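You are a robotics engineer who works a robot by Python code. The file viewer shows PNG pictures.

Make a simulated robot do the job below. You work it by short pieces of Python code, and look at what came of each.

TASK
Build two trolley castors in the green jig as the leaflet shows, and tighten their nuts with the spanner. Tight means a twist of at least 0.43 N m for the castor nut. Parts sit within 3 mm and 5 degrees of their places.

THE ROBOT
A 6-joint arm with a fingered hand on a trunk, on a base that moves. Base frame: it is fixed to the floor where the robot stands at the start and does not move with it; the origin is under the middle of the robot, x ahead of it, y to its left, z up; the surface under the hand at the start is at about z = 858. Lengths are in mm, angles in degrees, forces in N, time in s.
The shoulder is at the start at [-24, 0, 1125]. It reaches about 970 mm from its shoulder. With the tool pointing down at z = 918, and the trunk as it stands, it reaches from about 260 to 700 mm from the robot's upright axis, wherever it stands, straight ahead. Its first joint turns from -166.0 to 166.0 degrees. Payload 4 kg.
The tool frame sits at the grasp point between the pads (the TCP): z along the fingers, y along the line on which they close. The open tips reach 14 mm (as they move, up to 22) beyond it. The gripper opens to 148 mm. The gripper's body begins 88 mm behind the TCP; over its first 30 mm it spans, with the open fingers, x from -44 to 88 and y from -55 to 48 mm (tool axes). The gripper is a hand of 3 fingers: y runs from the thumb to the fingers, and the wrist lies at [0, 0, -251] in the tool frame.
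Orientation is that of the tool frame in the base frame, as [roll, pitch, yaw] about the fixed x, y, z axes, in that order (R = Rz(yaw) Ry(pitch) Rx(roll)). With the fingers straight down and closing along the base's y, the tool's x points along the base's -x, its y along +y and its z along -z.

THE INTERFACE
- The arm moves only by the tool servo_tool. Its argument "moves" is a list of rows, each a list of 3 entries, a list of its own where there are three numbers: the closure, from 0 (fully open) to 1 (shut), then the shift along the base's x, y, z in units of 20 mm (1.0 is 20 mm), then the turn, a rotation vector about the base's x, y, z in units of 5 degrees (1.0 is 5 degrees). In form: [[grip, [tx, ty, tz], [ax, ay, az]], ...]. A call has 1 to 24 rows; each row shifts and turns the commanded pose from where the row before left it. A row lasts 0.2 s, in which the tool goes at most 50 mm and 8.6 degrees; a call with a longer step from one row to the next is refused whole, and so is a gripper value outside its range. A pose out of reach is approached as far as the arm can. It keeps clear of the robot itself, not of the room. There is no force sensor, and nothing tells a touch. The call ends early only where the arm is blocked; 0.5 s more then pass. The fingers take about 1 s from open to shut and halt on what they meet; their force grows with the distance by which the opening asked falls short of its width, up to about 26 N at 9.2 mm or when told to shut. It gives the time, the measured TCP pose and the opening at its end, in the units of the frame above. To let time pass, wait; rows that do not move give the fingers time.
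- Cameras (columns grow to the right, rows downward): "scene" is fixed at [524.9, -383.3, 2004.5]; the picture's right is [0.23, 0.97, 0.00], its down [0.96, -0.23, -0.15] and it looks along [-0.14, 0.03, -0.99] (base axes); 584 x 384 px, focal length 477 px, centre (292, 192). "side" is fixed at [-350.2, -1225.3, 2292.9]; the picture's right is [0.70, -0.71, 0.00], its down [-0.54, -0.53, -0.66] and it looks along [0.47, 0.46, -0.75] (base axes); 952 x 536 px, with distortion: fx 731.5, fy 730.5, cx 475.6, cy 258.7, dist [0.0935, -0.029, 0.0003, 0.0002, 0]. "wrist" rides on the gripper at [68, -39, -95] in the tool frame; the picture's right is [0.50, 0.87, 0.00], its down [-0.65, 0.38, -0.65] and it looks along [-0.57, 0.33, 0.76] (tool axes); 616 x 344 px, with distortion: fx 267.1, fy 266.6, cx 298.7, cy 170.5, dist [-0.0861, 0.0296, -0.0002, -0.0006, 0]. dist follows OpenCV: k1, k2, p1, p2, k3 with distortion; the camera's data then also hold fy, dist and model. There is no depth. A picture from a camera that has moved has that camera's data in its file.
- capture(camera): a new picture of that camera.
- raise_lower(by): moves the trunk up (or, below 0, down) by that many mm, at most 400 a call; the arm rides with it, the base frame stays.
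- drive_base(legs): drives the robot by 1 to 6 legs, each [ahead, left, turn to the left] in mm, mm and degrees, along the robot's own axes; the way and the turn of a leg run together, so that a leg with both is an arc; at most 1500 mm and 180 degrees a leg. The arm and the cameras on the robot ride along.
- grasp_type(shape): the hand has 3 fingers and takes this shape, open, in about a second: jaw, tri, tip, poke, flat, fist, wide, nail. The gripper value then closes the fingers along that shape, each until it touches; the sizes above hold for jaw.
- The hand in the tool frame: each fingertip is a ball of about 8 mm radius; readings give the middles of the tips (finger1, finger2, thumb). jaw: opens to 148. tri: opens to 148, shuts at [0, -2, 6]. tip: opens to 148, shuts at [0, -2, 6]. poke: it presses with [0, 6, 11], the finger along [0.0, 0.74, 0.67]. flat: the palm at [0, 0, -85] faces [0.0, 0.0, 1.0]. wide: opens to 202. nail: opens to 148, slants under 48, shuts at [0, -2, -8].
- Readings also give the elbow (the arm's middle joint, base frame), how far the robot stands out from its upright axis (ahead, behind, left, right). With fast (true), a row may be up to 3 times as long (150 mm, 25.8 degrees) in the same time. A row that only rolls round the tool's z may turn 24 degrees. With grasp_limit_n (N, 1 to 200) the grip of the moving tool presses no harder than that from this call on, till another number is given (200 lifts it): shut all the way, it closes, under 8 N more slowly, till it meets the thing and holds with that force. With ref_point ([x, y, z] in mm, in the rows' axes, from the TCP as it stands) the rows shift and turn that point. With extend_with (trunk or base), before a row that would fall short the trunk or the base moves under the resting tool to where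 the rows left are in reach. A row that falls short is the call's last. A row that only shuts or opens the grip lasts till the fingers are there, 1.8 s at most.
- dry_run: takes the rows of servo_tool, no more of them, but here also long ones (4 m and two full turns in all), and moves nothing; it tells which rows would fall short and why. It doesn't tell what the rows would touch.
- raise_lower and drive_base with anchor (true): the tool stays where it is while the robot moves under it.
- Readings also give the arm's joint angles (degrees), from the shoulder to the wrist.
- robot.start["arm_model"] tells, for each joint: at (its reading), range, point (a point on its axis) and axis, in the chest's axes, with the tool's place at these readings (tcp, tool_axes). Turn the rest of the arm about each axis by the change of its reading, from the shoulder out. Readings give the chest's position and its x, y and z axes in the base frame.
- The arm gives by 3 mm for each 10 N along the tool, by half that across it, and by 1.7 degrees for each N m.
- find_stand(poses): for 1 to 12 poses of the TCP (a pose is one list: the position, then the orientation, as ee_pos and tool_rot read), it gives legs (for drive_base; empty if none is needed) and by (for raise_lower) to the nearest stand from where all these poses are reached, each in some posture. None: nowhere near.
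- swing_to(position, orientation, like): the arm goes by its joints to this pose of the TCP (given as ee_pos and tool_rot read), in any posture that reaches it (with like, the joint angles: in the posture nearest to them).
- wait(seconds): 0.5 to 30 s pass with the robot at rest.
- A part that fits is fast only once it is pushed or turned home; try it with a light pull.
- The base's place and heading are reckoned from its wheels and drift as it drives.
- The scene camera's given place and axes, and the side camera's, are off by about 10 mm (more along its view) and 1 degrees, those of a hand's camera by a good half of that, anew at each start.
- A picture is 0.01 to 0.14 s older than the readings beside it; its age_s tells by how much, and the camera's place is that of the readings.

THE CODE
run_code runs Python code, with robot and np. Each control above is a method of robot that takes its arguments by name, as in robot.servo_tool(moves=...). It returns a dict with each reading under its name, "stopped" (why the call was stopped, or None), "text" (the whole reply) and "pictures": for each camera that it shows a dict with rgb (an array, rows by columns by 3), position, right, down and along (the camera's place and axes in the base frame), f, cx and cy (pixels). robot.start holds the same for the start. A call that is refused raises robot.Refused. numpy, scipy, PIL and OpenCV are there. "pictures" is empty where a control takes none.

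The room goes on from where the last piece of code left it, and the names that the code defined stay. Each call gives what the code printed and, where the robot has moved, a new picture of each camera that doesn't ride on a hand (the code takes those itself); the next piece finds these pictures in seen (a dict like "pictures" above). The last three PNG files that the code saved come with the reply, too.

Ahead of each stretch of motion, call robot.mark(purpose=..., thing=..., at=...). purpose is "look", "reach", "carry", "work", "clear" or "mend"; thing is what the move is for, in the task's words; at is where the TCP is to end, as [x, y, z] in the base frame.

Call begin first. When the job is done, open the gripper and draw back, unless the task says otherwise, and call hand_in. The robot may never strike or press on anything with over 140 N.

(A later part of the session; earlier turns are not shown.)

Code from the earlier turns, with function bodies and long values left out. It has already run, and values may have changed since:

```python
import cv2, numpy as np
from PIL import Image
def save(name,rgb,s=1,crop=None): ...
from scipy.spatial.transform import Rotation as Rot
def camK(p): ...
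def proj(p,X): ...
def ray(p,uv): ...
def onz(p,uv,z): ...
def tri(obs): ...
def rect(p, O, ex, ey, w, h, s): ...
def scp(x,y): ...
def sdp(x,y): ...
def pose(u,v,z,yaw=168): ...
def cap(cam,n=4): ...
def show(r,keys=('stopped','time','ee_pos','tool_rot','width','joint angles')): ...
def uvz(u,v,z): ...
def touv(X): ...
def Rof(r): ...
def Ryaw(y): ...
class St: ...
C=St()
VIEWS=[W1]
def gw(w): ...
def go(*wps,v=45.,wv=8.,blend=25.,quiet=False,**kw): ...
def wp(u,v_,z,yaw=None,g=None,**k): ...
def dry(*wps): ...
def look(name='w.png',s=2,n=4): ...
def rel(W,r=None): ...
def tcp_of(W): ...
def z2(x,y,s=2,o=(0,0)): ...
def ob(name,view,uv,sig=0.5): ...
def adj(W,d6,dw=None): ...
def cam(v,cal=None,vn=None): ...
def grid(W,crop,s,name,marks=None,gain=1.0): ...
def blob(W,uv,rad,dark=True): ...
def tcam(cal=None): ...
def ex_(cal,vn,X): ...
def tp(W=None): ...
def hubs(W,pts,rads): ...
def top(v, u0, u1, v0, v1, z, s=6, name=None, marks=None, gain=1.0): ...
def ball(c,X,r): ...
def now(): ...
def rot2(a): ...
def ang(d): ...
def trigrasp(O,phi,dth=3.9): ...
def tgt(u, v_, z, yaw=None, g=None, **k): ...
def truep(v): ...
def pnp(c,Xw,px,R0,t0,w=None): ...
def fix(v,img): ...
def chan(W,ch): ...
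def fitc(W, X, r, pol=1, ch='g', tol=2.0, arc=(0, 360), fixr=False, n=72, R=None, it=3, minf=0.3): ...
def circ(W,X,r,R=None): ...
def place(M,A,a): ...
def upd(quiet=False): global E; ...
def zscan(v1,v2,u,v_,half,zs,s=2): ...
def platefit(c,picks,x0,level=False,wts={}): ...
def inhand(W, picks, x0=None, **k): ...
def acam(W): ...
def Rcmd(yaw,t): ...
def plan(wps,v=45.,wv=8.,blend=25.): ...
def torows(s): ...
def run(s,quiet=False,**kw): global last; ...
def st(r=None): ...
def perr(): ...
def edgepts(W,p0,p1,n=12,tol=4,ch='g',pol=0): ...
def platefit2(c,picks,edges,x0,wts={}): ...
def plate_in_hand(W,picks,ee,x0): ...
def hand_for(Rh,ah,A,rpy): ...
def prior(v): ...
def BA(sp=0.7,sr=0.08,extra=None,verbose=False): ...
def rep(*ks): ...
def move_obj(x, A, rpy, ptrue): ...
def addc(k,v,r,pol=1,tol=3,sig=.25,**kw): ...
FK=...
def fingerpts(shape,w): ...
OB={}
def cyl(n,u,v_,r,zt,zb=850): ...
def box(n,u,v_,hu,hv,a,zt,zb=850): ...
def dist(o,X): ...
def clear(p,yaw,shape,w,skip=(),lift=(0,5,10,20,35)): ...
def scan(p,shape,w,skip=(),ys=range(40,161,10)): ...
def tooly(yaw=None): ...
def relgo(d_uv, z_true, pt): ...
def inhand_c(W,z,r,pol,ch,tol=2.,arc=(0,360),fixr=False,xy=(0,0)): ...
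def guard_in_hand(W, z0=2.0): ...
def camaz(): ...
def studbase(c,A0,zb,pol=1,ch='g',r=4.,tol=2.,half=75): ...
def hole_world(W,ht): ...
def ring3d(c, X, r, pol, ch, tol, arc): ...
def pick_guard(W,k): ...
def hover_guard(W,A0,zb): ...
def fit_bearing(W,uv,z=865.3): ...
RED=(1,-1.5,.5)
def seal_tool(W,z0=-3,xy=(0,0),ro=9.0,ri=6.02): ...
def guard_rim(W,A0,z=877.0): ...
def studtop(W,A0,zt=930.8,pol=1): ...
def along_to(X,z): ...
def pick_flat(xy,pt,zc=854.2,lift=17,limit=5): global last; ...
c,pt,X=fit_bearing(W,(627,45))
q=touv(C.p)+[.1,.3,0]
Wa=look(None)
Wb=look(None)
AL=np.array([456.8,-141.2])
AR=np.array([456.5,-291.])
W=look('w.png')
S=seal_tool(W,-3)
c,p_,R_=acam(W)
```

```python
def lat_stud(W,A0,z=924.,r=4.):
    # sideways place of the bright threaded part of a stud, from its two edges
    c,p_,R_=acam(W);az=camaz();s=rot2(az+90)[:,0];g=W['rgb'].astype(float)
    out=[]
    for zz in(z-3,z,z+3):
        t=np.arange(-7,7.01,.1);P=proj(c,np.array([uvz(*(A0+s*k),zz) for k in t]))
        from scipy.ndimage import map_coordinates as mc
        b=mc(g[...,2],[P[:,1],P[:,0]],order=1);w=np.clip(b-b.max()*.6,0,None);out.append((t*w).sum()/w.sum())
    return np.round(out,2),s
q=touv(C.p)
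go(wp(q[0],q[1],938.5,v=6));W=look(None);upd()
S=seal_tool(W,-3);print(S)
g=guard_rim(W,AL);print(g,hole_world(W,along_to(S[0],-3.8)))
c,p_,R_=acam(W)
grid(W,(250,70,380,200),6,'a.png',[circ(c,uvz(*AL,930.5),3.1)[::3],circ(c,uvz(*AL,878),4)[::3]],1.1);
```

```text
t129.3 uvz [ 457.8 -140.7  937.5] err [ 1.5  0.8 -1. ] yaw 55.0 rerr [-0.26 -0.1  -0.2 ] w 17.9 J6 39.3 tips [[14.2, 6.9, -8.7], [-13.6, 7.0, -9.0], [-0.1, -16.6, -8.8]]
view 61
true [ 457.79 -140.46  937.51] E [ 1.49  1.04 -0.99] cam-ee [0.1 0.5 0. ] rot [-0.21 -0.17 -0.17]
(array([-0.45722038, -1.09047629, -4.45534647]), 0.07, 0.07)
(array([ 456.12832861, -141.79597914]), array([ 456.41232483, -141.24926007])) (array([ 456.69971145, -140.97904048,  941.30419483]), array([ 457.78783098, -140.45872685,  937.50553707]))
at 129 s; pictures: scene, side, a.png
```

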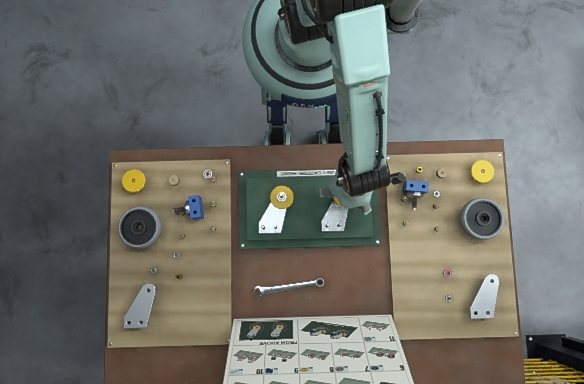

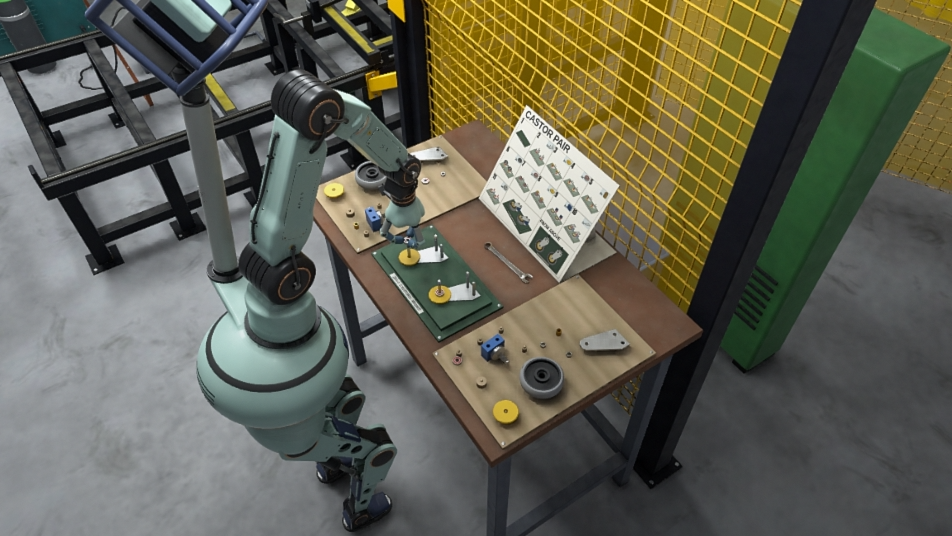

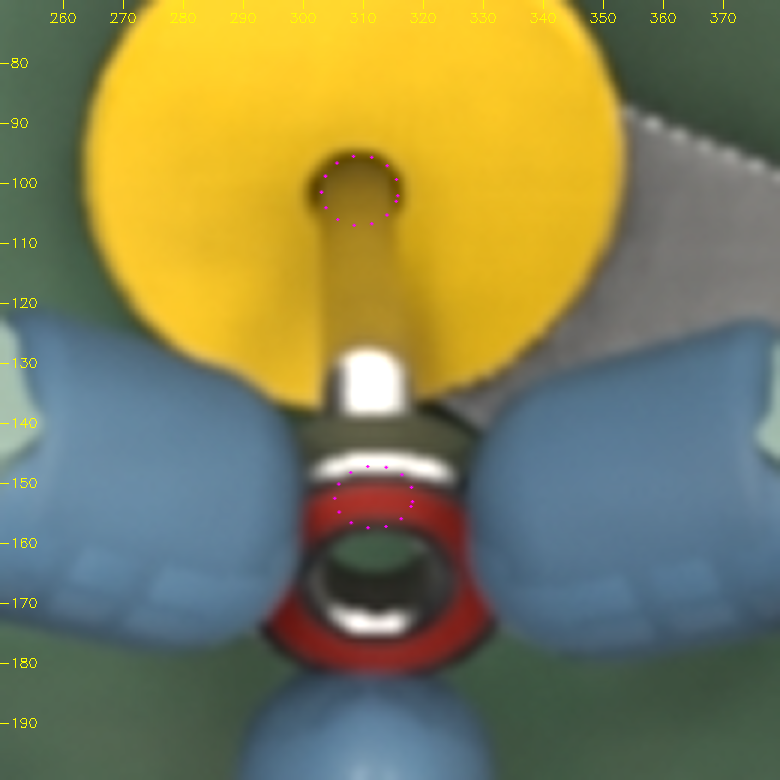

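```python
q=touv(C.p)+[-.1,-.1,0]
go(wp(q[0],q[1],925,v=3));W=look(None);upd()
print(seal_tool(W,-3))
grid(W,(250,90,380,200),6,'a.png',None,1.1);
```

```text
t130.6 uvz [ 455.8 -140.8  926.3] err [-0.4  0.8  1.3] yaw 55.0 rerr [-0.21 -0.24 -0.2 ] w 17.9 J6 39.5 tips [[14.2, 6.9, -8.7], [-13.6, 7.0, -9.0], [-0.1, -16.6, -8.8]]
view 62
true [ 456.6  -140.98  925.89] E [0.4  0.62 0.89] cam-ee [ 1.5 -0.3 -0.8] rot [-0.11 -0.22 -0.21]
(array([-0.3560839 , -1.00362815, -4.43411841]), 0.11, 0.07)
at 131 s; pictures: scene, side, a.png
```

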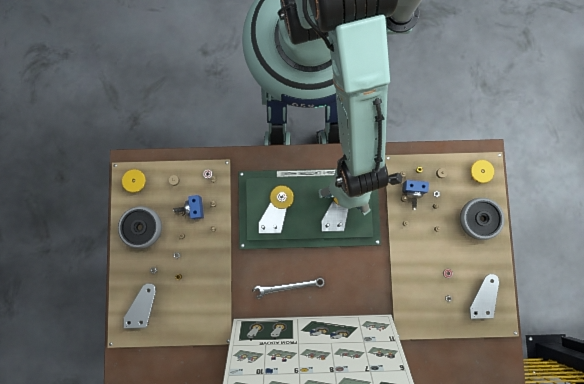

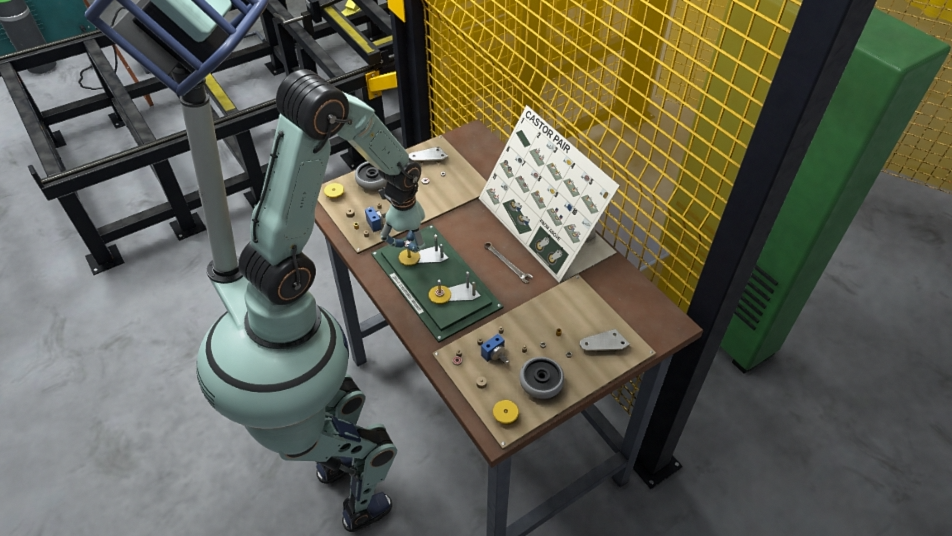

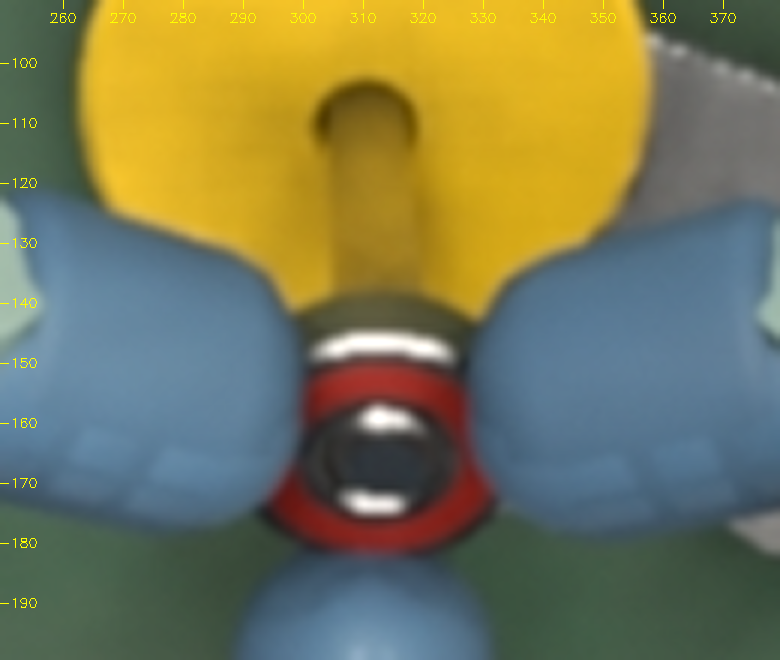

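```python
q=touv(C.p)
go(wp(q[0],q[1],890,v=12,b=2),wp(q[0],q[1],882.5,v=5))
robot.mark(purpose='clear',thing='bearing',at=list(uvz(*AL,945)))
go(dict(g=gw(28)),grasp_limit_n=200)
W=look(None);upd();print(seal_tool(W,-3))
grid(W,(250,90,380,220),5,'a.png',None,1.1)
print(OB.keys())
for n in ['bL1']: OB.pop(n,None)
for p in [(396,45,859),(638,-536,859)]:
    scan(p,'nail',26,skip=('spL','spR'),ys=range(0,181,10))
```

```text
t131.9 uvz [ 457.3 -140.2  884.3] err [1.1 1.4 1.8] yaw 55.0 rerr [-0.21 -0.24 -0.2 ] w 17.8 J6 40.8 tips [[14.2, 6.9, -8.7], [-13.6, 7.0, -9.0], [-0.1, -16.6, -8.8]]
t133.0 uvz [ 457.  -140.3  884.2] err [0.8 1.3 1.7] yaw 55.0 rerr [-0.21 -0.24 -0.2 ] w 26.7 J6 40.8 tips [[19.1, 10.4, -8.1], [-18.8, 10.1, -8.0], [0.0, -22.2, -7.8]]
view 63
true [ 456.96 -140.49  883.52] E [0.76 1.11 1.02] cam-ee [-0.2 -0.4 -1.4] rot [-0.24 -0.12 -0.19]
(array([ 0.03069421, -0.88052913, -4.94485315]), 0.08, 0.07)
dict_keys(['bL1', 'bL2', 'bR2', 'nL1', 'nL2', 'nR1', 'nR2', 'spL', 'spR', 'peg0', 'pin0', 'peg1', 'pin1', 'peg2', 'pin2', 'peg3', 'pin3', 'peg4', 'pin4', 'peg5', 'pin5', 'peg6', 'pin6', 'peg7', 'pin7', 'peg8', 'pin8', 'peg9', 'pin9', 'y3p', 'y4', 'y4p', 'y2p', 'y1', 'y1p', 'whL', 'whR', 'blL', 'blLs', 'blLf', 'blR', 'blRs', 'blRf', 'cpL', 'cpR', 'Ra', 'Rl', 'Rs', 'La', 'Ll', 'Ls', 'y2pin', 'y3pin', 'gR', 'gL', 'sR'])
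(396, 45, 859) [(0, -22.4, 'blL'), (10, -21.5, 'blL'), (20, -21.8, 'blL'), (30, -16.1, 'blL'), (40, -11.5, 'blL'), (50, -7.5, 'peg0'), (60, -11.8, 'pin0'), (70, -9.0, 'peg0'), (80, -8.4, 'blL'), (90, -14.2, 'blL'), (100, -20.3, 'blL'), (110, -20.8, 'blL'), (120, -22.4, 'blL'), (130, -21.5, 'blL'), (140, -21.8, 'blL'), (150, -16.1, 'blL'), (160, -11.5, 'blL'), (170, -7.5, 'peg0'), (180, -11.8, 'pin0')]
(638, -536, 859) [(0, 13.0, 'nR1'), (10, 14.0, 'nR2'), (20, 9.5, 'nR2'), (30, 7.3, 'nR2'), (40, 8.0, 'nR2'), (50, 5.9, 'cpR'), (60, -1.5, 'cpR'), (70, -7.8, 'cpR'), (80, -4.8, 'cpR'), (90, 0.8, 'nR1'), (100, 2.7, 'nR1'), (110, 7.3, 'nR1'), (120, 13.0, 'nR1'), (130, 14.0, 'nR2'), (140, 9.5, 'nR2'), (150, 7.3, 'nR2'), (160, 8.0, 'nR2'), (170, 5.9, 'cpR'), (180, -1.5, 'cpR')]
at 133 s; pictures: scene, side, a.png
```

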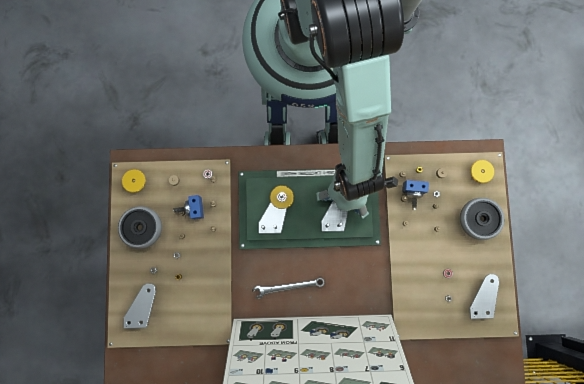

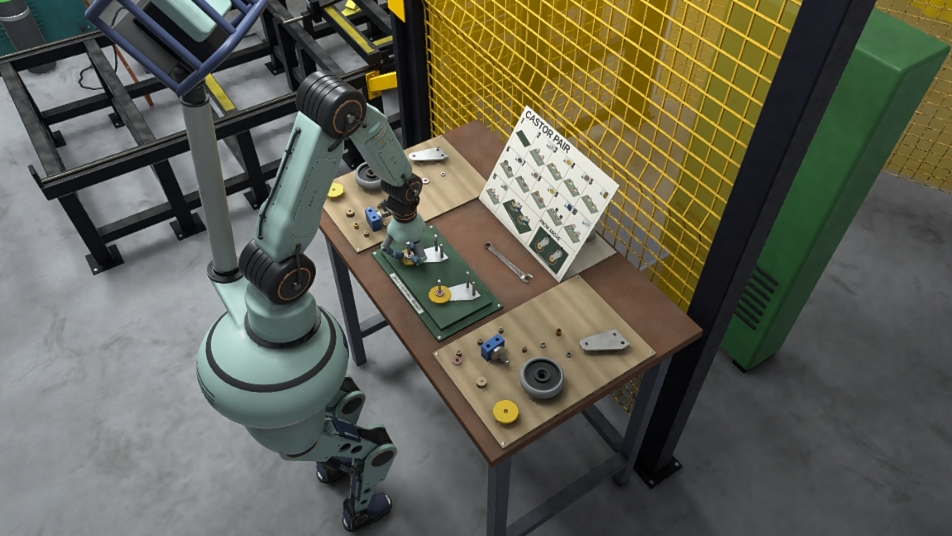

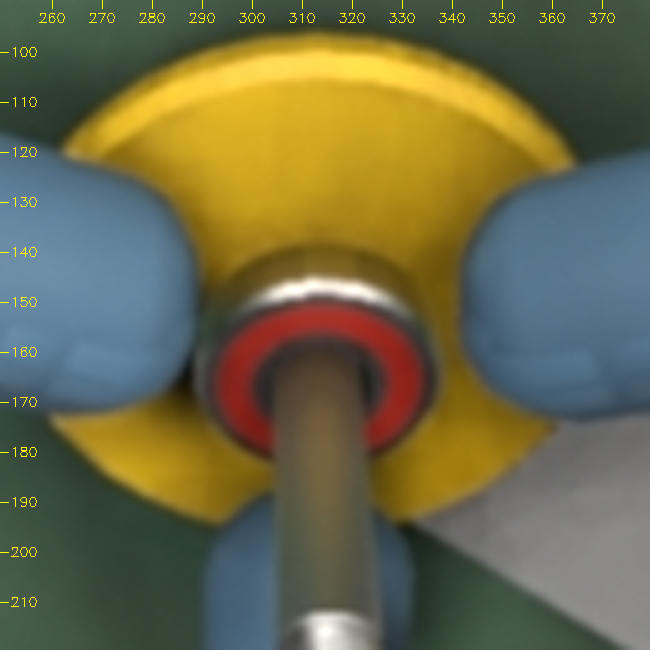

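```python
for vi in (52,63):
    W=VIEWS[vi];c,p_,R_=acam(W);A0=AR if vi==52 else AL
    az=W['cmd'][1]+41.75
    S=seal_tool(W,-4)[0];Sw=touv(p_+R_@S)
    print(vi,'TCP',touv(p_).round(2),'seal by size',Sw.round(2))
    for z in(885.3,886.5,888):
        o=fitc(c,uvz(Sw[0],Sw[1],z)+(888-z)*-0.8*np.r_[rot2(az-11.75)[:,0],0],9.0,-1,RED,2.5);print('  z',z,touv(o[0]).round(2),round(o[1],2))
    f=fitc(c,uvz(*A0,877-3.4),27.62,-1,'y',4,((az-60,az+60),),fixr=True,n=120);print('  near rim',touv(f[0]).round(2),f[1:])
    f=fitc(c,uvz(*A0,877),27.62,-1,'y',4,((az+125,az+150),(az+210,az+235)),fixr=True,n=120);print('  far rim',touv(f[0]).round(2),f[1:])
W=VIEWS[63];c,p_,R_=acam(W)
a=grid(W,(240,85,390,260),5,None,[circ(c,uvz(*AL,878.3),11)[::2],circ(c,uvz(*AL,885.3),9)[::2],circ(c,uvz(*AL,877),27.62),circ(c,uvz(*AL,930.7),3.1)[::3]],1.1)
Image.fromarray(a).save('a.png')
print({k:OB[k] for k in ['blL','blLs','blLf','peg0','pin0','y3p','y3pin','spL','nL2']})
print(FK['nail'],FK['jaw'])
```

```text
52 TCP [ 457.71 -288.44  883.71] seal by size [ 456.94 -288.58  888.33]
  z 885.3 [ 457.46 -291.1   885.3 ] 9.26
  z 886.5 [ 457.27 -290.11  886.5 ] 9.14
  z 888 [ 457.02 -288.86  888.  ] 8.99
  near rim [ 457.38 -290.62  873.6 ] (27.62, 0.0446137431853586, 35)
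  far rim [ 457.42 -292.07  877.  ] (27.62, 0.07300460657552144, 18)
63 TCP [ 456.96 -140.49  883.52] seal by size [ 456.15 -140.09  888.46]
  z 885.3 [ 456.71 -142.72  885.3 ] 9.31
  z 886.5 [ 456.51 -141.71  886.5 ] 9.19
  z 888 [ 456.25 -140.45  888.  ] 9.04
  near rim [ 456.11 -141.52  873.6 ] (27.62, 0.04599991532564118, 37)
  far rim [ 456.07 -143.4   877.  ] (27.62, 0.07950141683651246, 18)
{'blL': ('b', 436, 32, 12, 26, -5, 850, 899), 'blLs': ('b', 470, 28, 22, 5, -5, 872, 884), 'blLf': ('b', 453, 30, 6, 17, -5, 850, 896), 'peg0': ('c', 406, 3, 7, 850, 873), 'pin0': ('c', 406, 3, 3, 850, 879), 'y3p': ('c', 407, 98, 9, 850, 873.5), 'y3pin': ('c', 407, 98, 3, 850, 878), 'spL': ('c', 396, 45, 6.5, 850, 873), 'nL2': ('c', 457, 83, 7.5, 850, 865)}
([0, 26, 48, 72, 148], [[8, -8, 29, -17, 54, -40], [21, -8, 42, -17, 64, -42], [32, -8, 53, -17, 72, -44], [43, 5.5, 56, -13, 70, -44], [82, 6, 79, -17, 68, -47]]) ([0, 30, 60, 78, 148], [[8, 6, 27, -8, 48, -33], [22, 4, 39, -11, 58, -38], [38, 5.5, 53, -12, 66, -42], [47, 6, 58, -14, 68, -44], [82, 6, 79, -17, 68, -47]])
at 133 s; pictures: a.png
```

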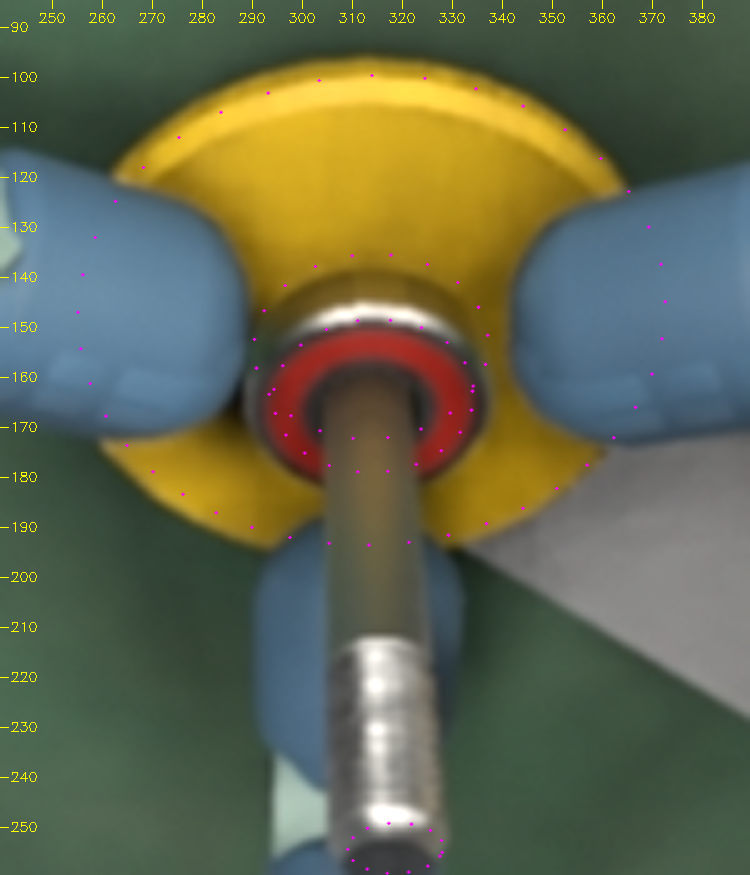

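```python
for z in (873,875):
  for w in (20,26):
    print(w,end=' ');scan((396,45,z),'jaw',w,skip=('spL','spR'),ys=range(40,101,5))
scan((638,-536,873),'jaw',26,skip=('spL','spR'),ys=range(0,181,10))
# what stored views show the spacers well?
for nm,P in (('spL',uvz(396,45,872)),('spR',uvz(638,-536,872))):
    o=[]
    for i,W in enumerate(VIEWS):
        if 'r' not in W: continue
        try: c=cam(i)
        except Exception as e: continue
        K=camK(c);d=np.linalg.norm(K[3]-P);q=proj(c,P)
        if d<260 and 10<q[0]<606 and 10<q[1]<334 and (P-K[3])@np.array(W['along'])>0:o.append((i,int(d),q.round().astype(int).tolist()))
    print(nm,o)
```

```text
20 (396, 45, 873) [(40, -11.3, 'blL'), (45, -8.6, 'blL'), (50, -6.1, 'blL'), (55, -3.4, 'blL'), (60, -3.9, 'pin0'), (65, -3.7, 'pin0'), (70, -2.5, 'pin0'), (75, -4.4, 'blL'), (80, -8.2, 'blL'), (85, -10.7, 'blL'), (90, -12.7, 'blL'), (95, -15.2, 'blL'), (100, -16.0, 'blL')]
26 (396, 45, 873) [(40, -11.8, 'blL'), (45, -9.2, 'blL'), (50, -6.3, 'blL'), (55, -4.1, 'pin0'), (60, -5.1, 'pin0'), (65, -4.9, 'pin0'), (70, -3.5, 'pin0'), (75, -4.5, 'blL'), (80, -8.4, 'blL'), (85, -11.6, 'blL'), (90, -14.4, 'blL'), (95, -15.2, 'blL'), (100, -16.0, 'blL')]
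20 (396, 45, 875) [(40, -11.3, 'blL'), (45, -8.6, 'blL'), (50, -6.1, 'blL'), (55, -3.4, 'blL'), (60, -2.5, 'pin0'), (65, -2.4, 'pin0'), (70, -1.3, 'pin0'), (75, -4.1, 'blL'), (80, -7.6, 'blL'), (85, -10.1, 'blL'), (90, -12.7, 'blL'), (95, -14.0, 'blL'), (100, -14.1, 'blL')]
26 (396, 45, 875) [(40, -11.8, 'blL'), (45, -9.2, 'blL'), (50, -6.3, 'blL'), (55, -3.4, 'blL'), (60, -3.3, 'pin0'), (65, -3.1, 'pin0'), (70, -2.1, 'pin0'), (75, -4.5, 'blL'), (80, -8.4, 'blL'), (85, -11.6, 'blL'), (90, -13.2, 'blL'), (95, -13.9, 'blL'), (100, -16.0, 'blL')]
(638, -536, 873) [(0, 16.4, 'nR1'), (10, 20.4, 'nR2'), (20, 17.2, 'nR2'), (30, 15.8, 'nR2'), (40, 15.1, 'cpR'), (50, 8.9, 'cpR'), (60, 3.6, 'cpR'), (70, 0.7, 'cpR'), (80, 2.1, 'cpR'), (90, 6.7, 'cpR'), (100, 9.6, 'nR1'), (110, 12.5, 'nR1'), (120, 16.4, 'nR1'), (130, 20.4, 'nR2'), (140, 17.2, 'nR2'), (150, 15.8, 'nR2'), (160, 15.1, 'cpR'), (170, 8.9, 'cpR'), (180, 3.6, 'cpR')]
spL [(31, 158, [210, 103]), (32, 130, [191, 132]), (33, 145, [203, 112])]
spR [(2, 239, [180, 21]), (9, 216, [121, 56]), (10, 180, [81, 86]), (11, 194, [100, 75]), (12, 222, [154, 31]), (13, 222, [154, 31]), (15, 144, [15, 28]), (16, 144, [17, 28]), (19, 217, [96, 69]), (20, 209, [76, 168]), (21, 209, [76, 168]), (22, 218, [89, 154]), (41, 190, [405, 227]), (42, 176, [418, 268]), (43, 177, [418, 268]), (44, 186, [407, 238]), (45, 177, [417, 266]), (46, 177, [416, 266]), (47, 181, [412, 248]), (48, 181, [412, 248])]
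at 133 s; pictures: none, as the robot has not moved
```

```python
Image.fromarray(np.vstack([cv2.resize(VIEWS[i]['rgb'],None,fx=2,fy=2,interpolation=cv2.INTER_CUBIC) for i in (31,32)])).save('a.png')
for i in (31,32,33): print(i,touv(VIEWS[i]['r']['ee_pos']).round(1),VIEWS[i]['cmd'][1])
for nm,P in (('blL',uvz(436,30,899)),('peg0',uvz(406,3,875))):
    o=[]
    for i,W in enumerate(VIEWS):
        if 'r' not in W: continue
        c=cam(i)
        K=camK(c);d=np.linalg.norm(K[3]-P);q=proj(c,P)
        if d<330 and 10<q[0]<606 and 10<q[1]<334 and (P-K[3])@np.array(W['along'])>0.4*d:o.append((i,int(d),q.round().astype(int).tolist()))
    print(nm,o)
```

```text
31 [405.3 101.6 911.3] 137.0
32 [404.7 101.5 879.8] 137.0
33 [405.5 100.4 898.8] 137.0
blL [(31, 165, [188, 188]), (32, 144, [166, 232]), (33, 154, [180, 204]), (34, 271, [494, 184]), (35, 253, [515, 214]), (36, 234, [558, 268])]
peg0 [(31, 178, [142, 122]), (32, 154, [111, 153]), (33, 166, [130, 133]), (34, 263, [493, 129]), (35, 241, [516, 152]), (36, 216, [562, 197])]
at 133 s; pictures: a.png
```

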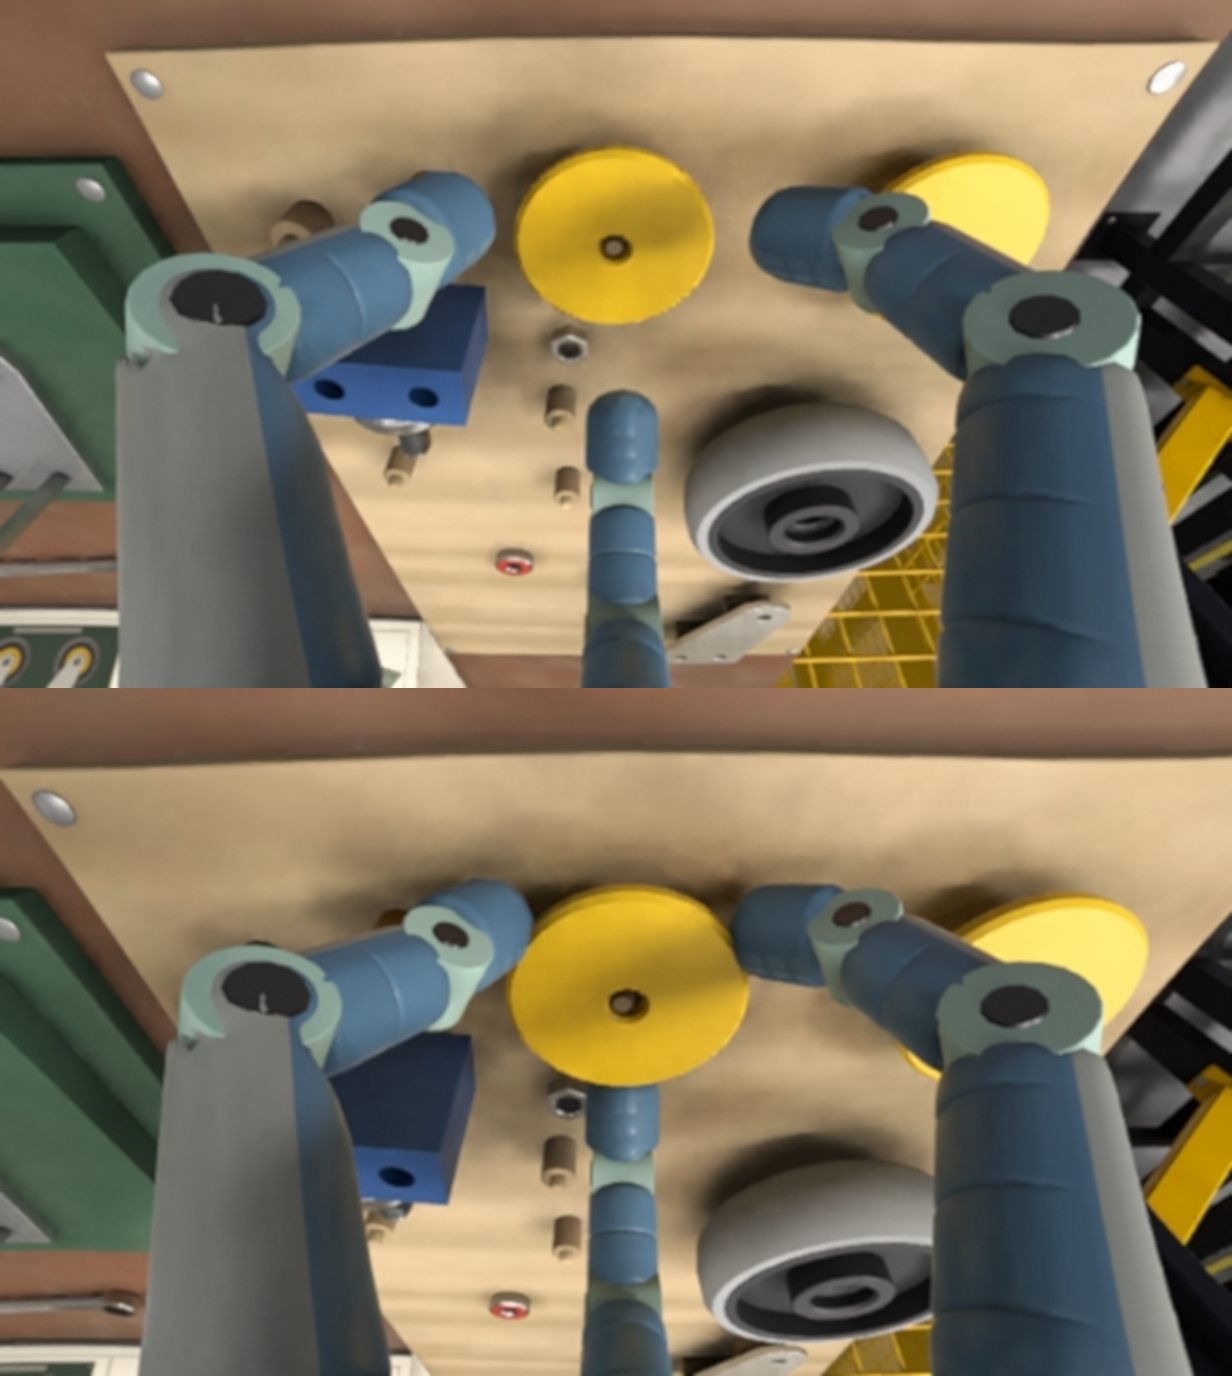

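```python
a=top(31,385,480,-20,110,900.6,6,None);b=top(35,385,480,-20,110,900.6,6,None)
c_=top(35,370,465,-20,110,873,6,None);d=top(34,370,465,-20,110,873,6,None)
Image.fromarray(np.vstack([np.hstack([a,b]),np.hstack([c_,d])])).save('a.png')
Image.fromarray(np.vstack([cv2.resize(VIEWS[i]['rgb'][40:300,400:616],None,fx=3,fy=3,interpolation=cv2.INTER_CUBIC) for i in (34,35)])).save('b.png')
```

```text
at 133 s; pictures: a.png, b.png
```

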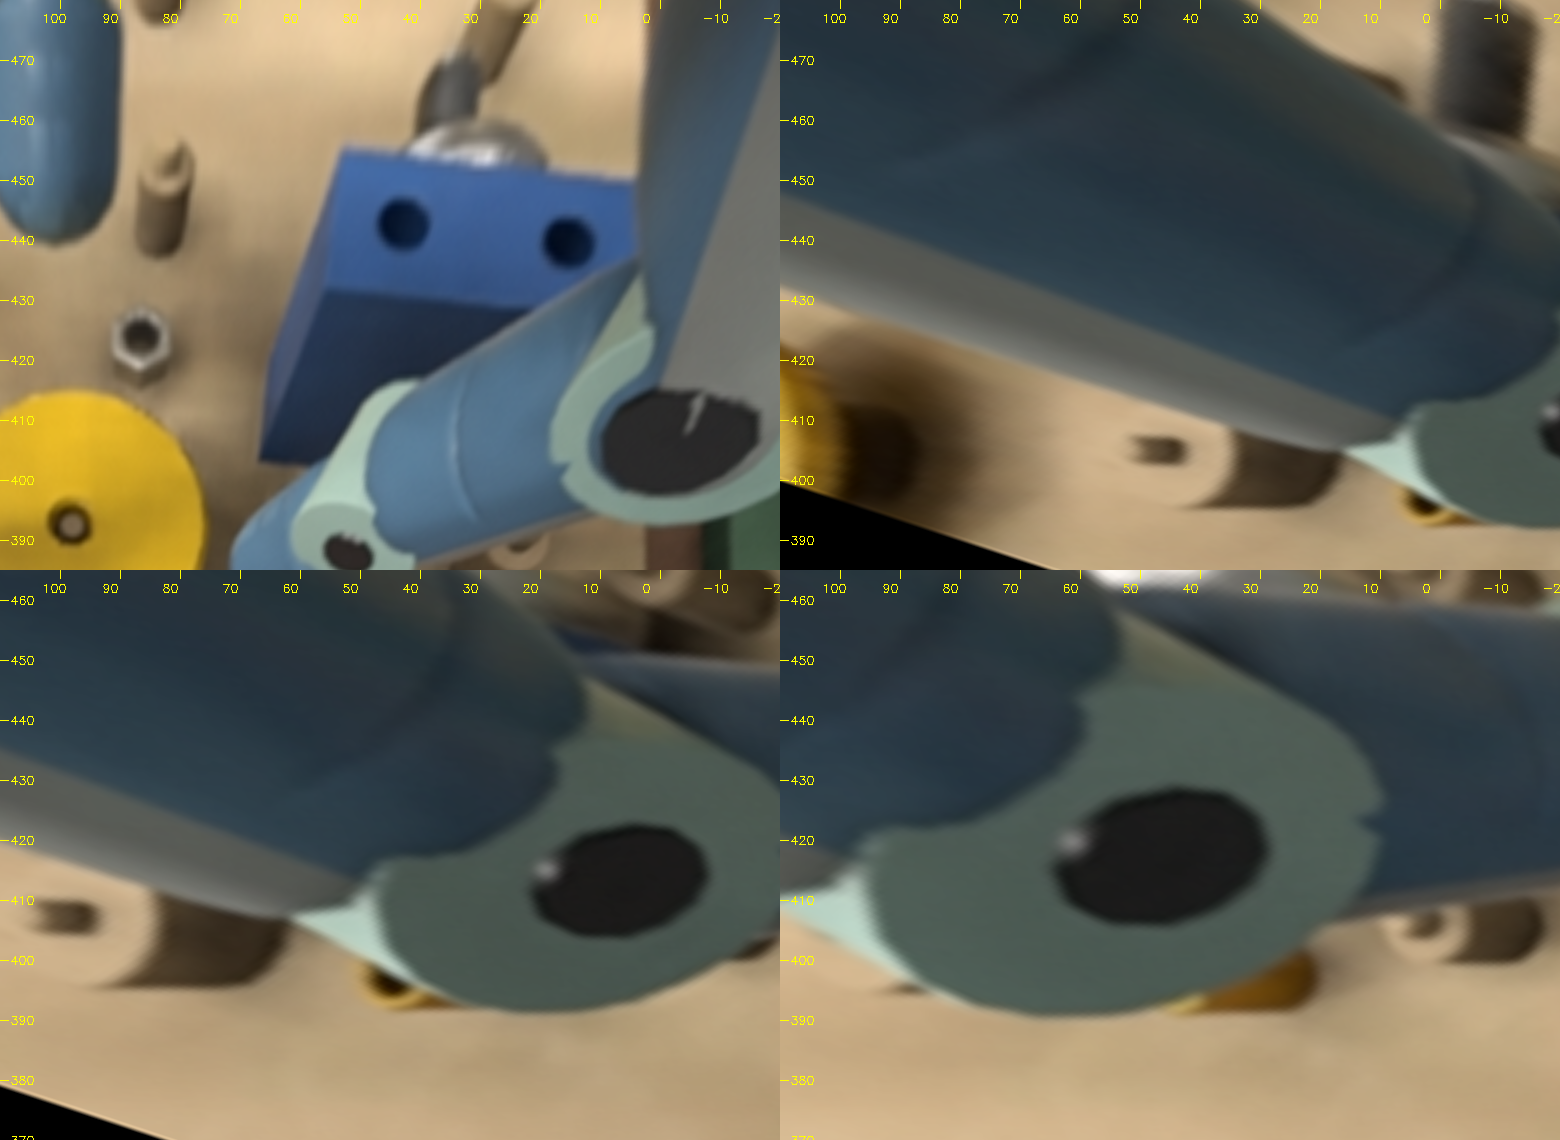

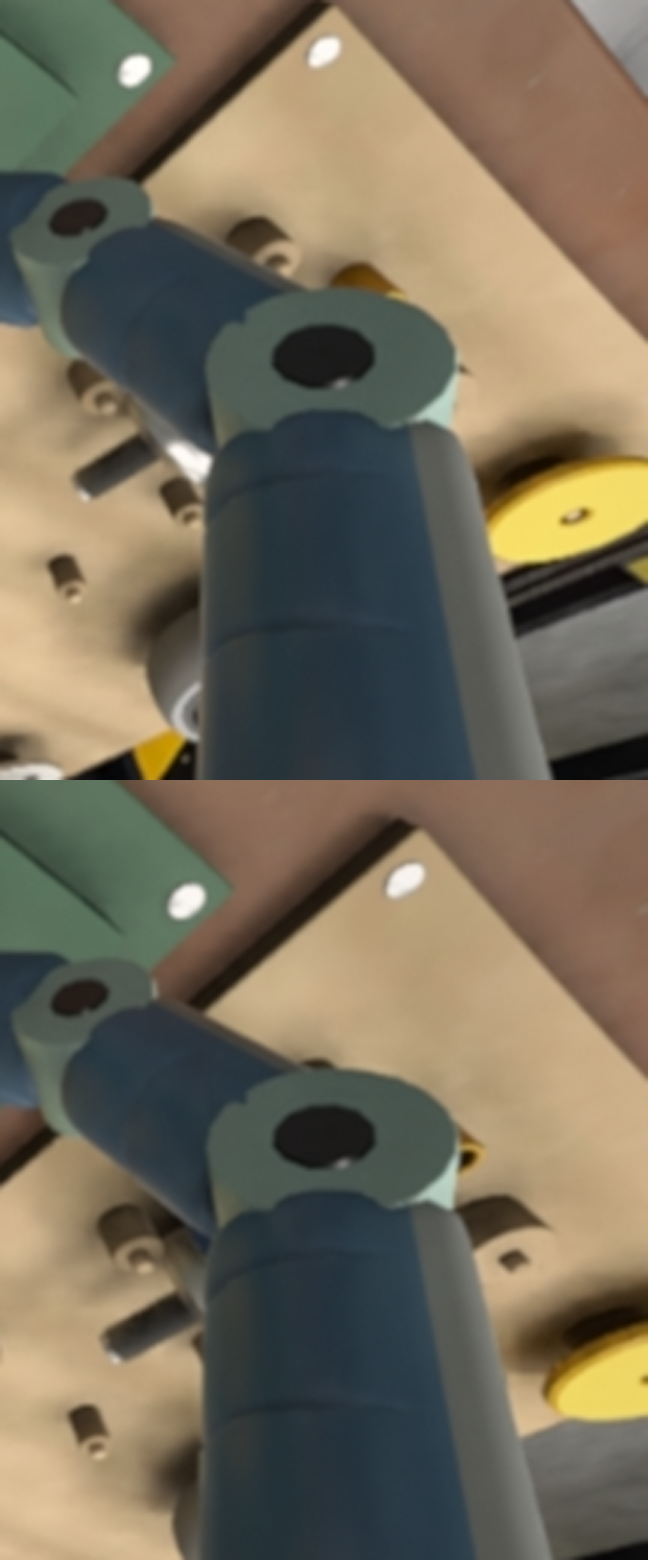

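```python
OB['blL']=('b',441.2,28.1,12,26.5,-6.3,850,901);OB['blLf']=('b',457,26.5,4,17,-6.3,850,897);OB['y3p']=('c',407,98,11.5,850,873.5);OB['y2p']=('c',407,-550,11.5,850,873.5)
OB['peg0']=('c',405.5,3,6.8,850,873);OB['pin0']=('c',405.5,3,2.7,850,878.5)
for z in (873,875):
  for w in (12,20,24):
    print(w,end=' ');scan((397.5,45,z),'jaw',w,skip=('spL','spR'),ys=range(44,89,4))
def clear2(p,yaw,shape,w,t=(0,0),skip=(),lift=(0,5,10,20,35),all_=False):
    f=fingerpts(shape,w);X=[];R=[]
    for az in(yaw-18.25,yaw-138.25,yaw+101.75):
        d=rot2(az)[:,0];X.append(np.c_[f[:,0]*d[0],f[:,0]*d[1],-f[:,1]]);R.append(f[:,2])
    d=rot2(yaw+41.75)[:,0];X.append([[80*d[0],80*d[1],102]]);R.append([18])
    X=Rot.from_rotvec([t[0],t[1],0],degrees=True).apply(np.vstack(X))+np.array(p);R=np.concatenate(R)
    X=np.vstack([X+[0,0,h] for h in lift]);R=np.tile(R,len(lift))
    o=sorted((round(float((dist(o,X)-R).min()),1),n) for n,o in OB.items() if n not in skip)
    return o[:4] if all_ else o[0]
for y in (48,52,56,72,76):print(y,clear2((397.5,45,874),y,'jaw',20,skip=('spL',),all_=True))
for t in ((0,-6),(0,-10),(-6,0),(-5,-5),(6,0),(5,-5)):
    print(t,[(y,)+clear2((397.5,45,874.5),y,'jaw',20,t,skip=('spL',)) for y in range(44,89,4)])
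```

```text
12 (397.5, 45, 873) [(44, -5.1, 'blL'), (48, -2.6, 'blL'), (52, -0.6, 'pin0'), (56, -1.3, 'pin0'), (60, -1.4, 'pin0'), (64, -1.0, 'pin0'), (68, -0.1, 'pin0'), (72, -0.6, 'blL'), (76, -3.7, 'blL'), (80, -6.3, 'blL'), (84, -8.3, 'blL'), (88, -8.8, 'blL')]
20 (397.5, 45, 873) [(44, -5.0, 'blL'), (48, -2.6, 'blL'), (52, -2.7, 'pin0'), (56, -3.5, 'pin0'), (60, -3.7, 'pin0'), (64, -3.2, 'pin0'), (68, -2.1, 'pin0'), (72, -0.5, 'blL'), (76, -3.7, 'blL'), (80, -6.6, 'blL'), (84, -8.6, 'blL'), (88, -10.9, 'blL')]
24 (397.5, 45, 873) [(44, -5.1, 'blL'), (48, -2.5, 'blL'), (52, -3.4, 'pin0'), (56, -4.3, 'pin0'), (60, -4.5, 'pin0'), (64, -4.0, 'pin0'), (68, -2.7, 'pin0'), (72, -1.0, 'pin0'), (76, -4.1, 'blL'), (80, -6.9, 'blL'), (84, -9.5, 'blL'), (88, -11.9, 'blL')]
12 (397.5, 45, 875) [(44, -5.1, 'blL'), (48, -2.6, 'blL'), (52, -0.1, 'blL'), (56, -0.3, 'pin0'), (60, -0.5, 'pin0'), (64, -0.1, 'pin0'), (68, 0.7, 'pin0'), (72, -0.0, 'blL'), (76, -2.9, 'blL'), (80, -5.1, 'blL'), (84, -6.6, 'blL'), (88, -8.8, 'blL')]
20 (397.5, 45, 875) [(44, -5.0, 'blL'), (48, -2.6, 'blL'), (52, -1.4, 'pin0'), (56, -2.1, 'pin0'), (60, -2.2, 'pin0'), (64, -1.8, 'pin0'), (68, -0.8, 'pin0'), (72, -0.4, 'blL'), (76, -3.4, 'blL'), (80, -6.1, 'blL'), (84, -8.6, 'blL'), (88, -10.7, 'blL')]
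24 (397.5, 45, 875) [(44, -5.1, 'blL'), (48, -2.5, 'blL'), (52, -1.9, 'pin0'), (56, -2.6, 'pin0'), (60, -2.8, 'pin0'), (64, -2.3, 'pin0'), (68, -1.3, 'pin0'), (72, -0.8, 'blL'), (76, -4.0, 'blL'), (80, -6.9, 'blL'), (84, -9.5, 'blL'), (88, -10.1, 'blL')]
48 [(-2.6, 'blL'), (-0.8, 'pin0'), (-0.1, 'peg0'), (19.2, 'blLf')]
52 [(-2.1, 'pin0'), (-0.8, 'peg0'), (-0.2, 'blL'), (18.2, 'y3p')]
56 [(-2.8, 'pin0'), (-1.2, 'peg0'), (2.3, 'blL'), (16.2, 'y3p')]
72 [(-0.4, 'blL'), (0.0, 'pin0'), (0.3, 'peg0'), (8.4, 'y3p')]
76 [(-3.4, 'blL'), (1.5, 'peg0'), (1.9, 'pin0'), (6.7, 'y3p')]
(0, -6) [(44, -4.3, 'blL'), (48, -1.9, 'blL'), (52, -1.1, 'pin0'), (56, -1.8, 'pin0'), (60, -2.0, 'pin0'), (64, -1.6, 'pin0'), (68, -0.6, 'pin0'), (72, 0.7, 'pin0'), (76, -0.5, 'blL'), (80, -3.0, 'blL'), (84, -5.3, 'blL'), (88, -7.2, 'blL')]
(0, -10) [(44, -3.7, 'blL'), (48, -1.2, 'blL'), (52, -0.7, 'pin0'), (56, -1.4, 'pin0'), (60, -1.5, 'pin0'), (64, -1.1, 'pin0'), (68, -0.2, 'pin0'), (72, 1.1, 'pin0'), (76, 1.7, 'blL'), (80, -0.7, 'blL'), (84, -2.8, 'blL'), (88, -4.4, 'blL')]
(-6, 0) [(44, -4.2, 'blL'), (48, -1.8, 'blL'), (52, 0.6, 'blL'), (56, 1.0, 'pin0'), (60, 0.9, 'pin0'), (64, 1.2, 'pin0'), (68, 2.0, 'pin0'), (72, 0.3, 'blL'), (76, -2.3, 'blL'), (80, -4.7, 'blL'), (84, -6.6, 'blL'), (88, -7.8, 'blL')]
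(-5, -5) [(44, -3.7, 'blL'), (48, -1.3, 'blL'), (52, 1.1, 'blL'), (56, 1.0, 'pin0'), (60, 0.9, 'pin0'), (64, 1.2, 'pin0'), (68, 1.9, 'pin0'), (72, 2.9, 'blL'), (76, 0.4, 'blL'), (80, -1.9, 'blL'), (84, -3.8, 'blL'), (88, -5.8, 'blL')]
(6, 0) [(44, -6.0, 'blL'), (48, -3.6, 'blL'), (52, -4.3, 'pin0'), (56, -5.4, 'pin0'), (60, -5.7, 'pin0'), (64, -5.0, 'pin0'), (68, -3.7, 'pin0'), (72, -1.9, 'peg0'), (76, -3.2, 'blL'), (80, -6.2, 'blL'), (84, -8.8, 'blL'), (88, -11.2, 'blL')]
(5, -5) [(44, -5.7, 'blL'), (48, -3.1, 'blL'), (52, -3.4, 'pin0'), (56, -4.5, 'pin0'), (60, -4.8, 'pin0'), (64, -4.3, 'pin0'), (68, -3.2, 'pin0'), (72, -1.5, 'pin0'), (76, -1.1, 'blL'), (80, -4.1, 'blL'), (84, -6.6, 'blL'), (88, -8.9, 'blL')]
at 133 s; pictures: none, as the robot has not moved
```

```python
OB['sL']=('c',*AL,11,870,887.5);OB['sR']=('c',*AR,11,870,887.5)
q=touv(C.p)
robot.mark(purpose='reach',thing='brass spacer',at=list(uvz(397.5,45,876)))
go(wp(q[0],q[1],950,55,v=25,b=12),wp(430,-60,965,62,b=25),wp(397.5,45,950,68))
last=robot.grasp_type(shape='jaw');C.g=0.
go(wp(397.5,45,945,68,gw(75),v=3,b=.1),wp(397.5,45,920,68,gw(21),v=9))
W=look('w.png');upd()
c,p_,R_=acam(W)
grid(W,(250,60,380,200),6,'a.png',[circ(c,uvz(397.5,45,873),6)[::3],circ(c,uvz(397.5,45,858),6)[::3]],1.1);
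```

```text
t134.9 uvz [400.8  45.7 948. ] err [ 3.3  0.7 -2. ] yaw 68.0 rerr [-0.43 -0.13  0.  ] w 27.0 J6 62.3 tips [[19.2, 11.4, -7.8], [-18.8, 10.1, -8.0], [0.0, -22.2, -7.8]]
t137.2 uvz [398.6  46.5 920.2] err [1.1 1.5 0.2] yaw 68.0 rerr [-0.21 -0.06 -0.1 ] w 73.6 J6 63.1 tips [[34.2, 19.2, 6.2], [-35.2, 20.1, 6.0], [-0.2, -49.3, 6.1]]
view 64
true [398.86  45.94 919.81] E [ 1.36  0.94 -0.19] cam-ee [ 0.6 -1.2 -0.8] rot [-0.06 -0.08 -0.1 ]
at 138 s; pictures: scene, side, w.png, a.png
```

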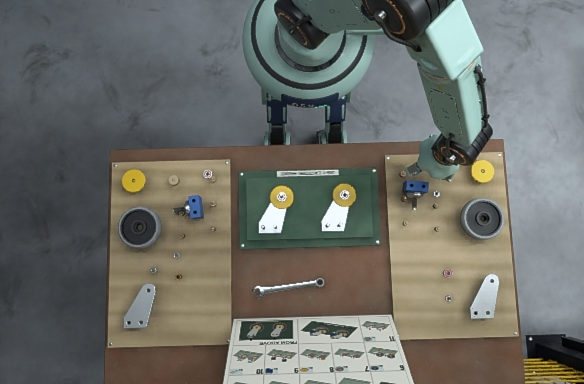

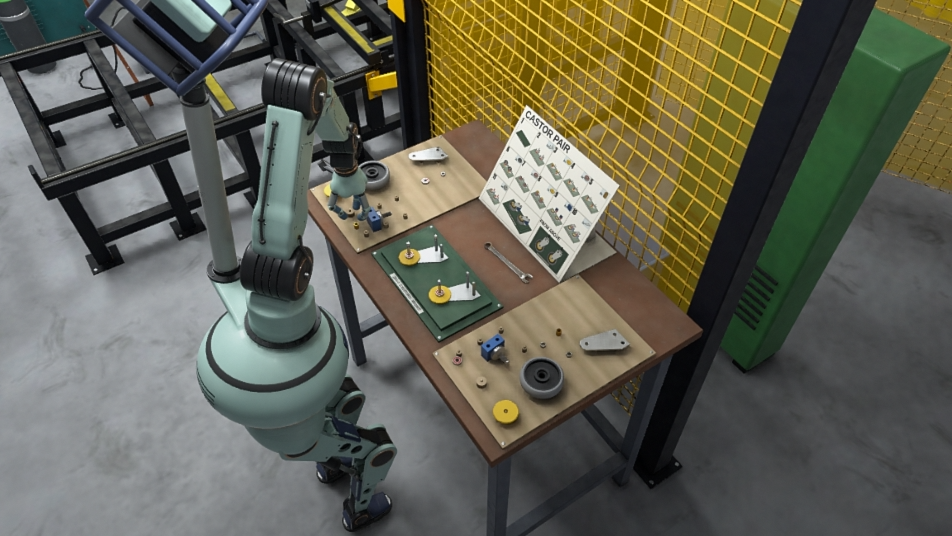

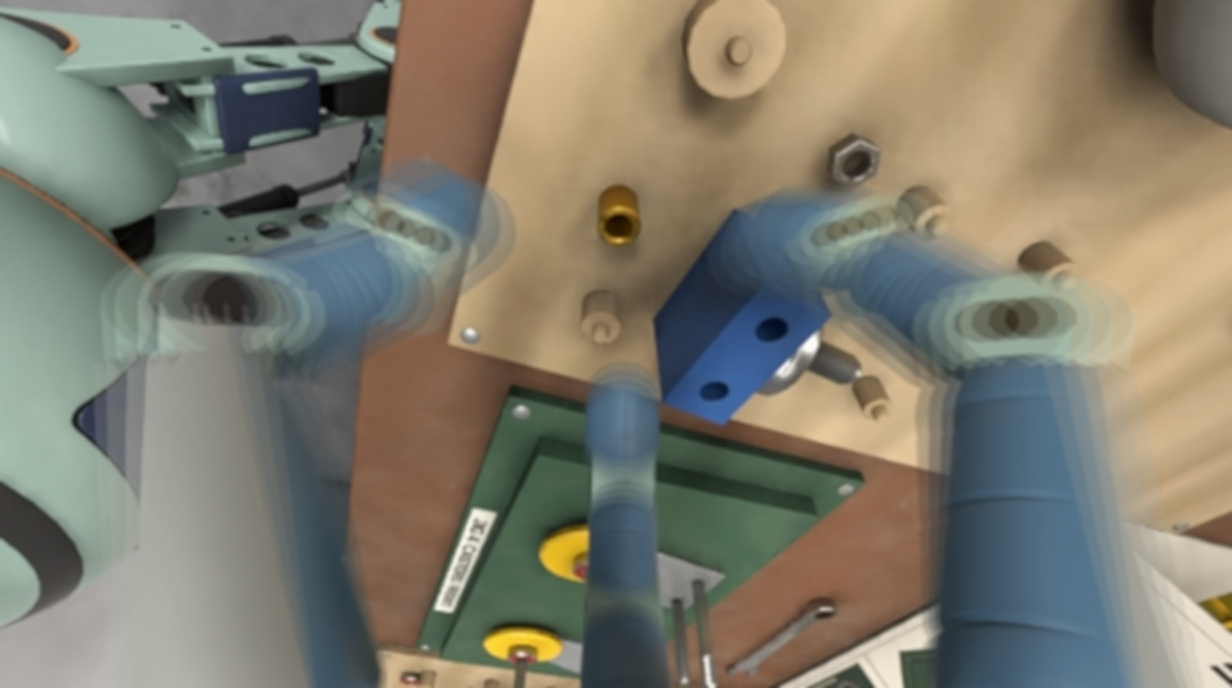

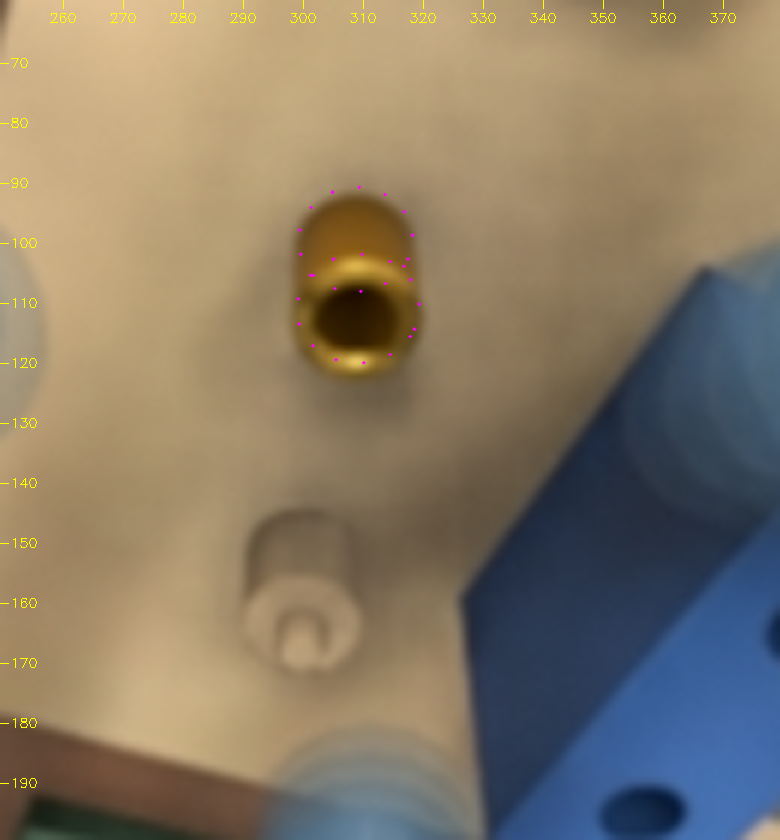

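```python
def fit_spacer(W,uv,zb=858.0,r0=6.2,h0=16.,pr=True):
    c,p_,R_=acam(W);Cc=camK(c)[3];X=uvz(uv[0],uv[1],zb);d=touv(Cc)[:2]-np.array(uv);az=np.degrees(np.arctan2(d[1],d[0]))
    ch=(.3,.3,-1.6) # brass has little blue
    b=fitc(c,X,r0,1,(0,0,1),2.,arc=(az-80,az+80),n=120)
    t=fitc(c,np.r_[b[0][:2],zb+h0],r0,1,(0,0,1),2.5,arc=(az+95,az+265),n=120)
    if pr:print('base',touv(b[0]).round(2),np.round(b[1:],2),'top',touv(t[0]).round(2),np.round(t[1:],2))
    return c,b,t
W=VIEWS[64];c,b,t=fit_spacer(W,(397,44));c,b,t=fit_spacer(W,(397,44),h0=17.5)
for nm,px,z in (('pegshoulder',(300,163.3),873),('pin',(299.7,168),878.5),('blockcorner low',(326.5,159),858),('blockcorner top',(332,201),900.6),('blk near-left low',(367,103.5),858)):
    print(nm,touv(onz(c,np.array([px]),z)[0]).round(1))
grid(W,(280,80,340,180),8,'a.png',[circ(c,b[0],b[1])[::3],circ(c,t[0],t[1])[::3]],1.1);
last=robot.wait(seconds=.5);st()
```

```text
base [397.83  43.86 858.  ] [6.33e+00 3.00e-02 5.40e+01] top [397.75  43.89 874.  ] [ 6.33  0.06 57.  ]
base [397.83  43.86 858.  ] [6.33e+00 3.00e-02 5.40e+01] top [397.41  44.66 875.5 ] [ 6.26  0.06 57.  ]
pegshoulder [406.4   5.6 873. ]
pin [406.1   6.  878.5]
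blockcorner low [427.7   4.9 858. ]
blockcorner top [428.1   5.5 900.6]
blk near-left low [433.3  55.9 858. ]
t138.4 uvz [398.7  46.6 920.4] err [1.2 1.6 0.4] yaw 68.0 rerr [-0.13 -0.18 -0.1 ] w 22.3 J6 63.1 tips [[13.0, 7.4, 5.9], [-13.4, 7.3, 5.2], [-0.5, -18.2, 5.6]]
at 138 s; pictures: scene, side, a.png
```

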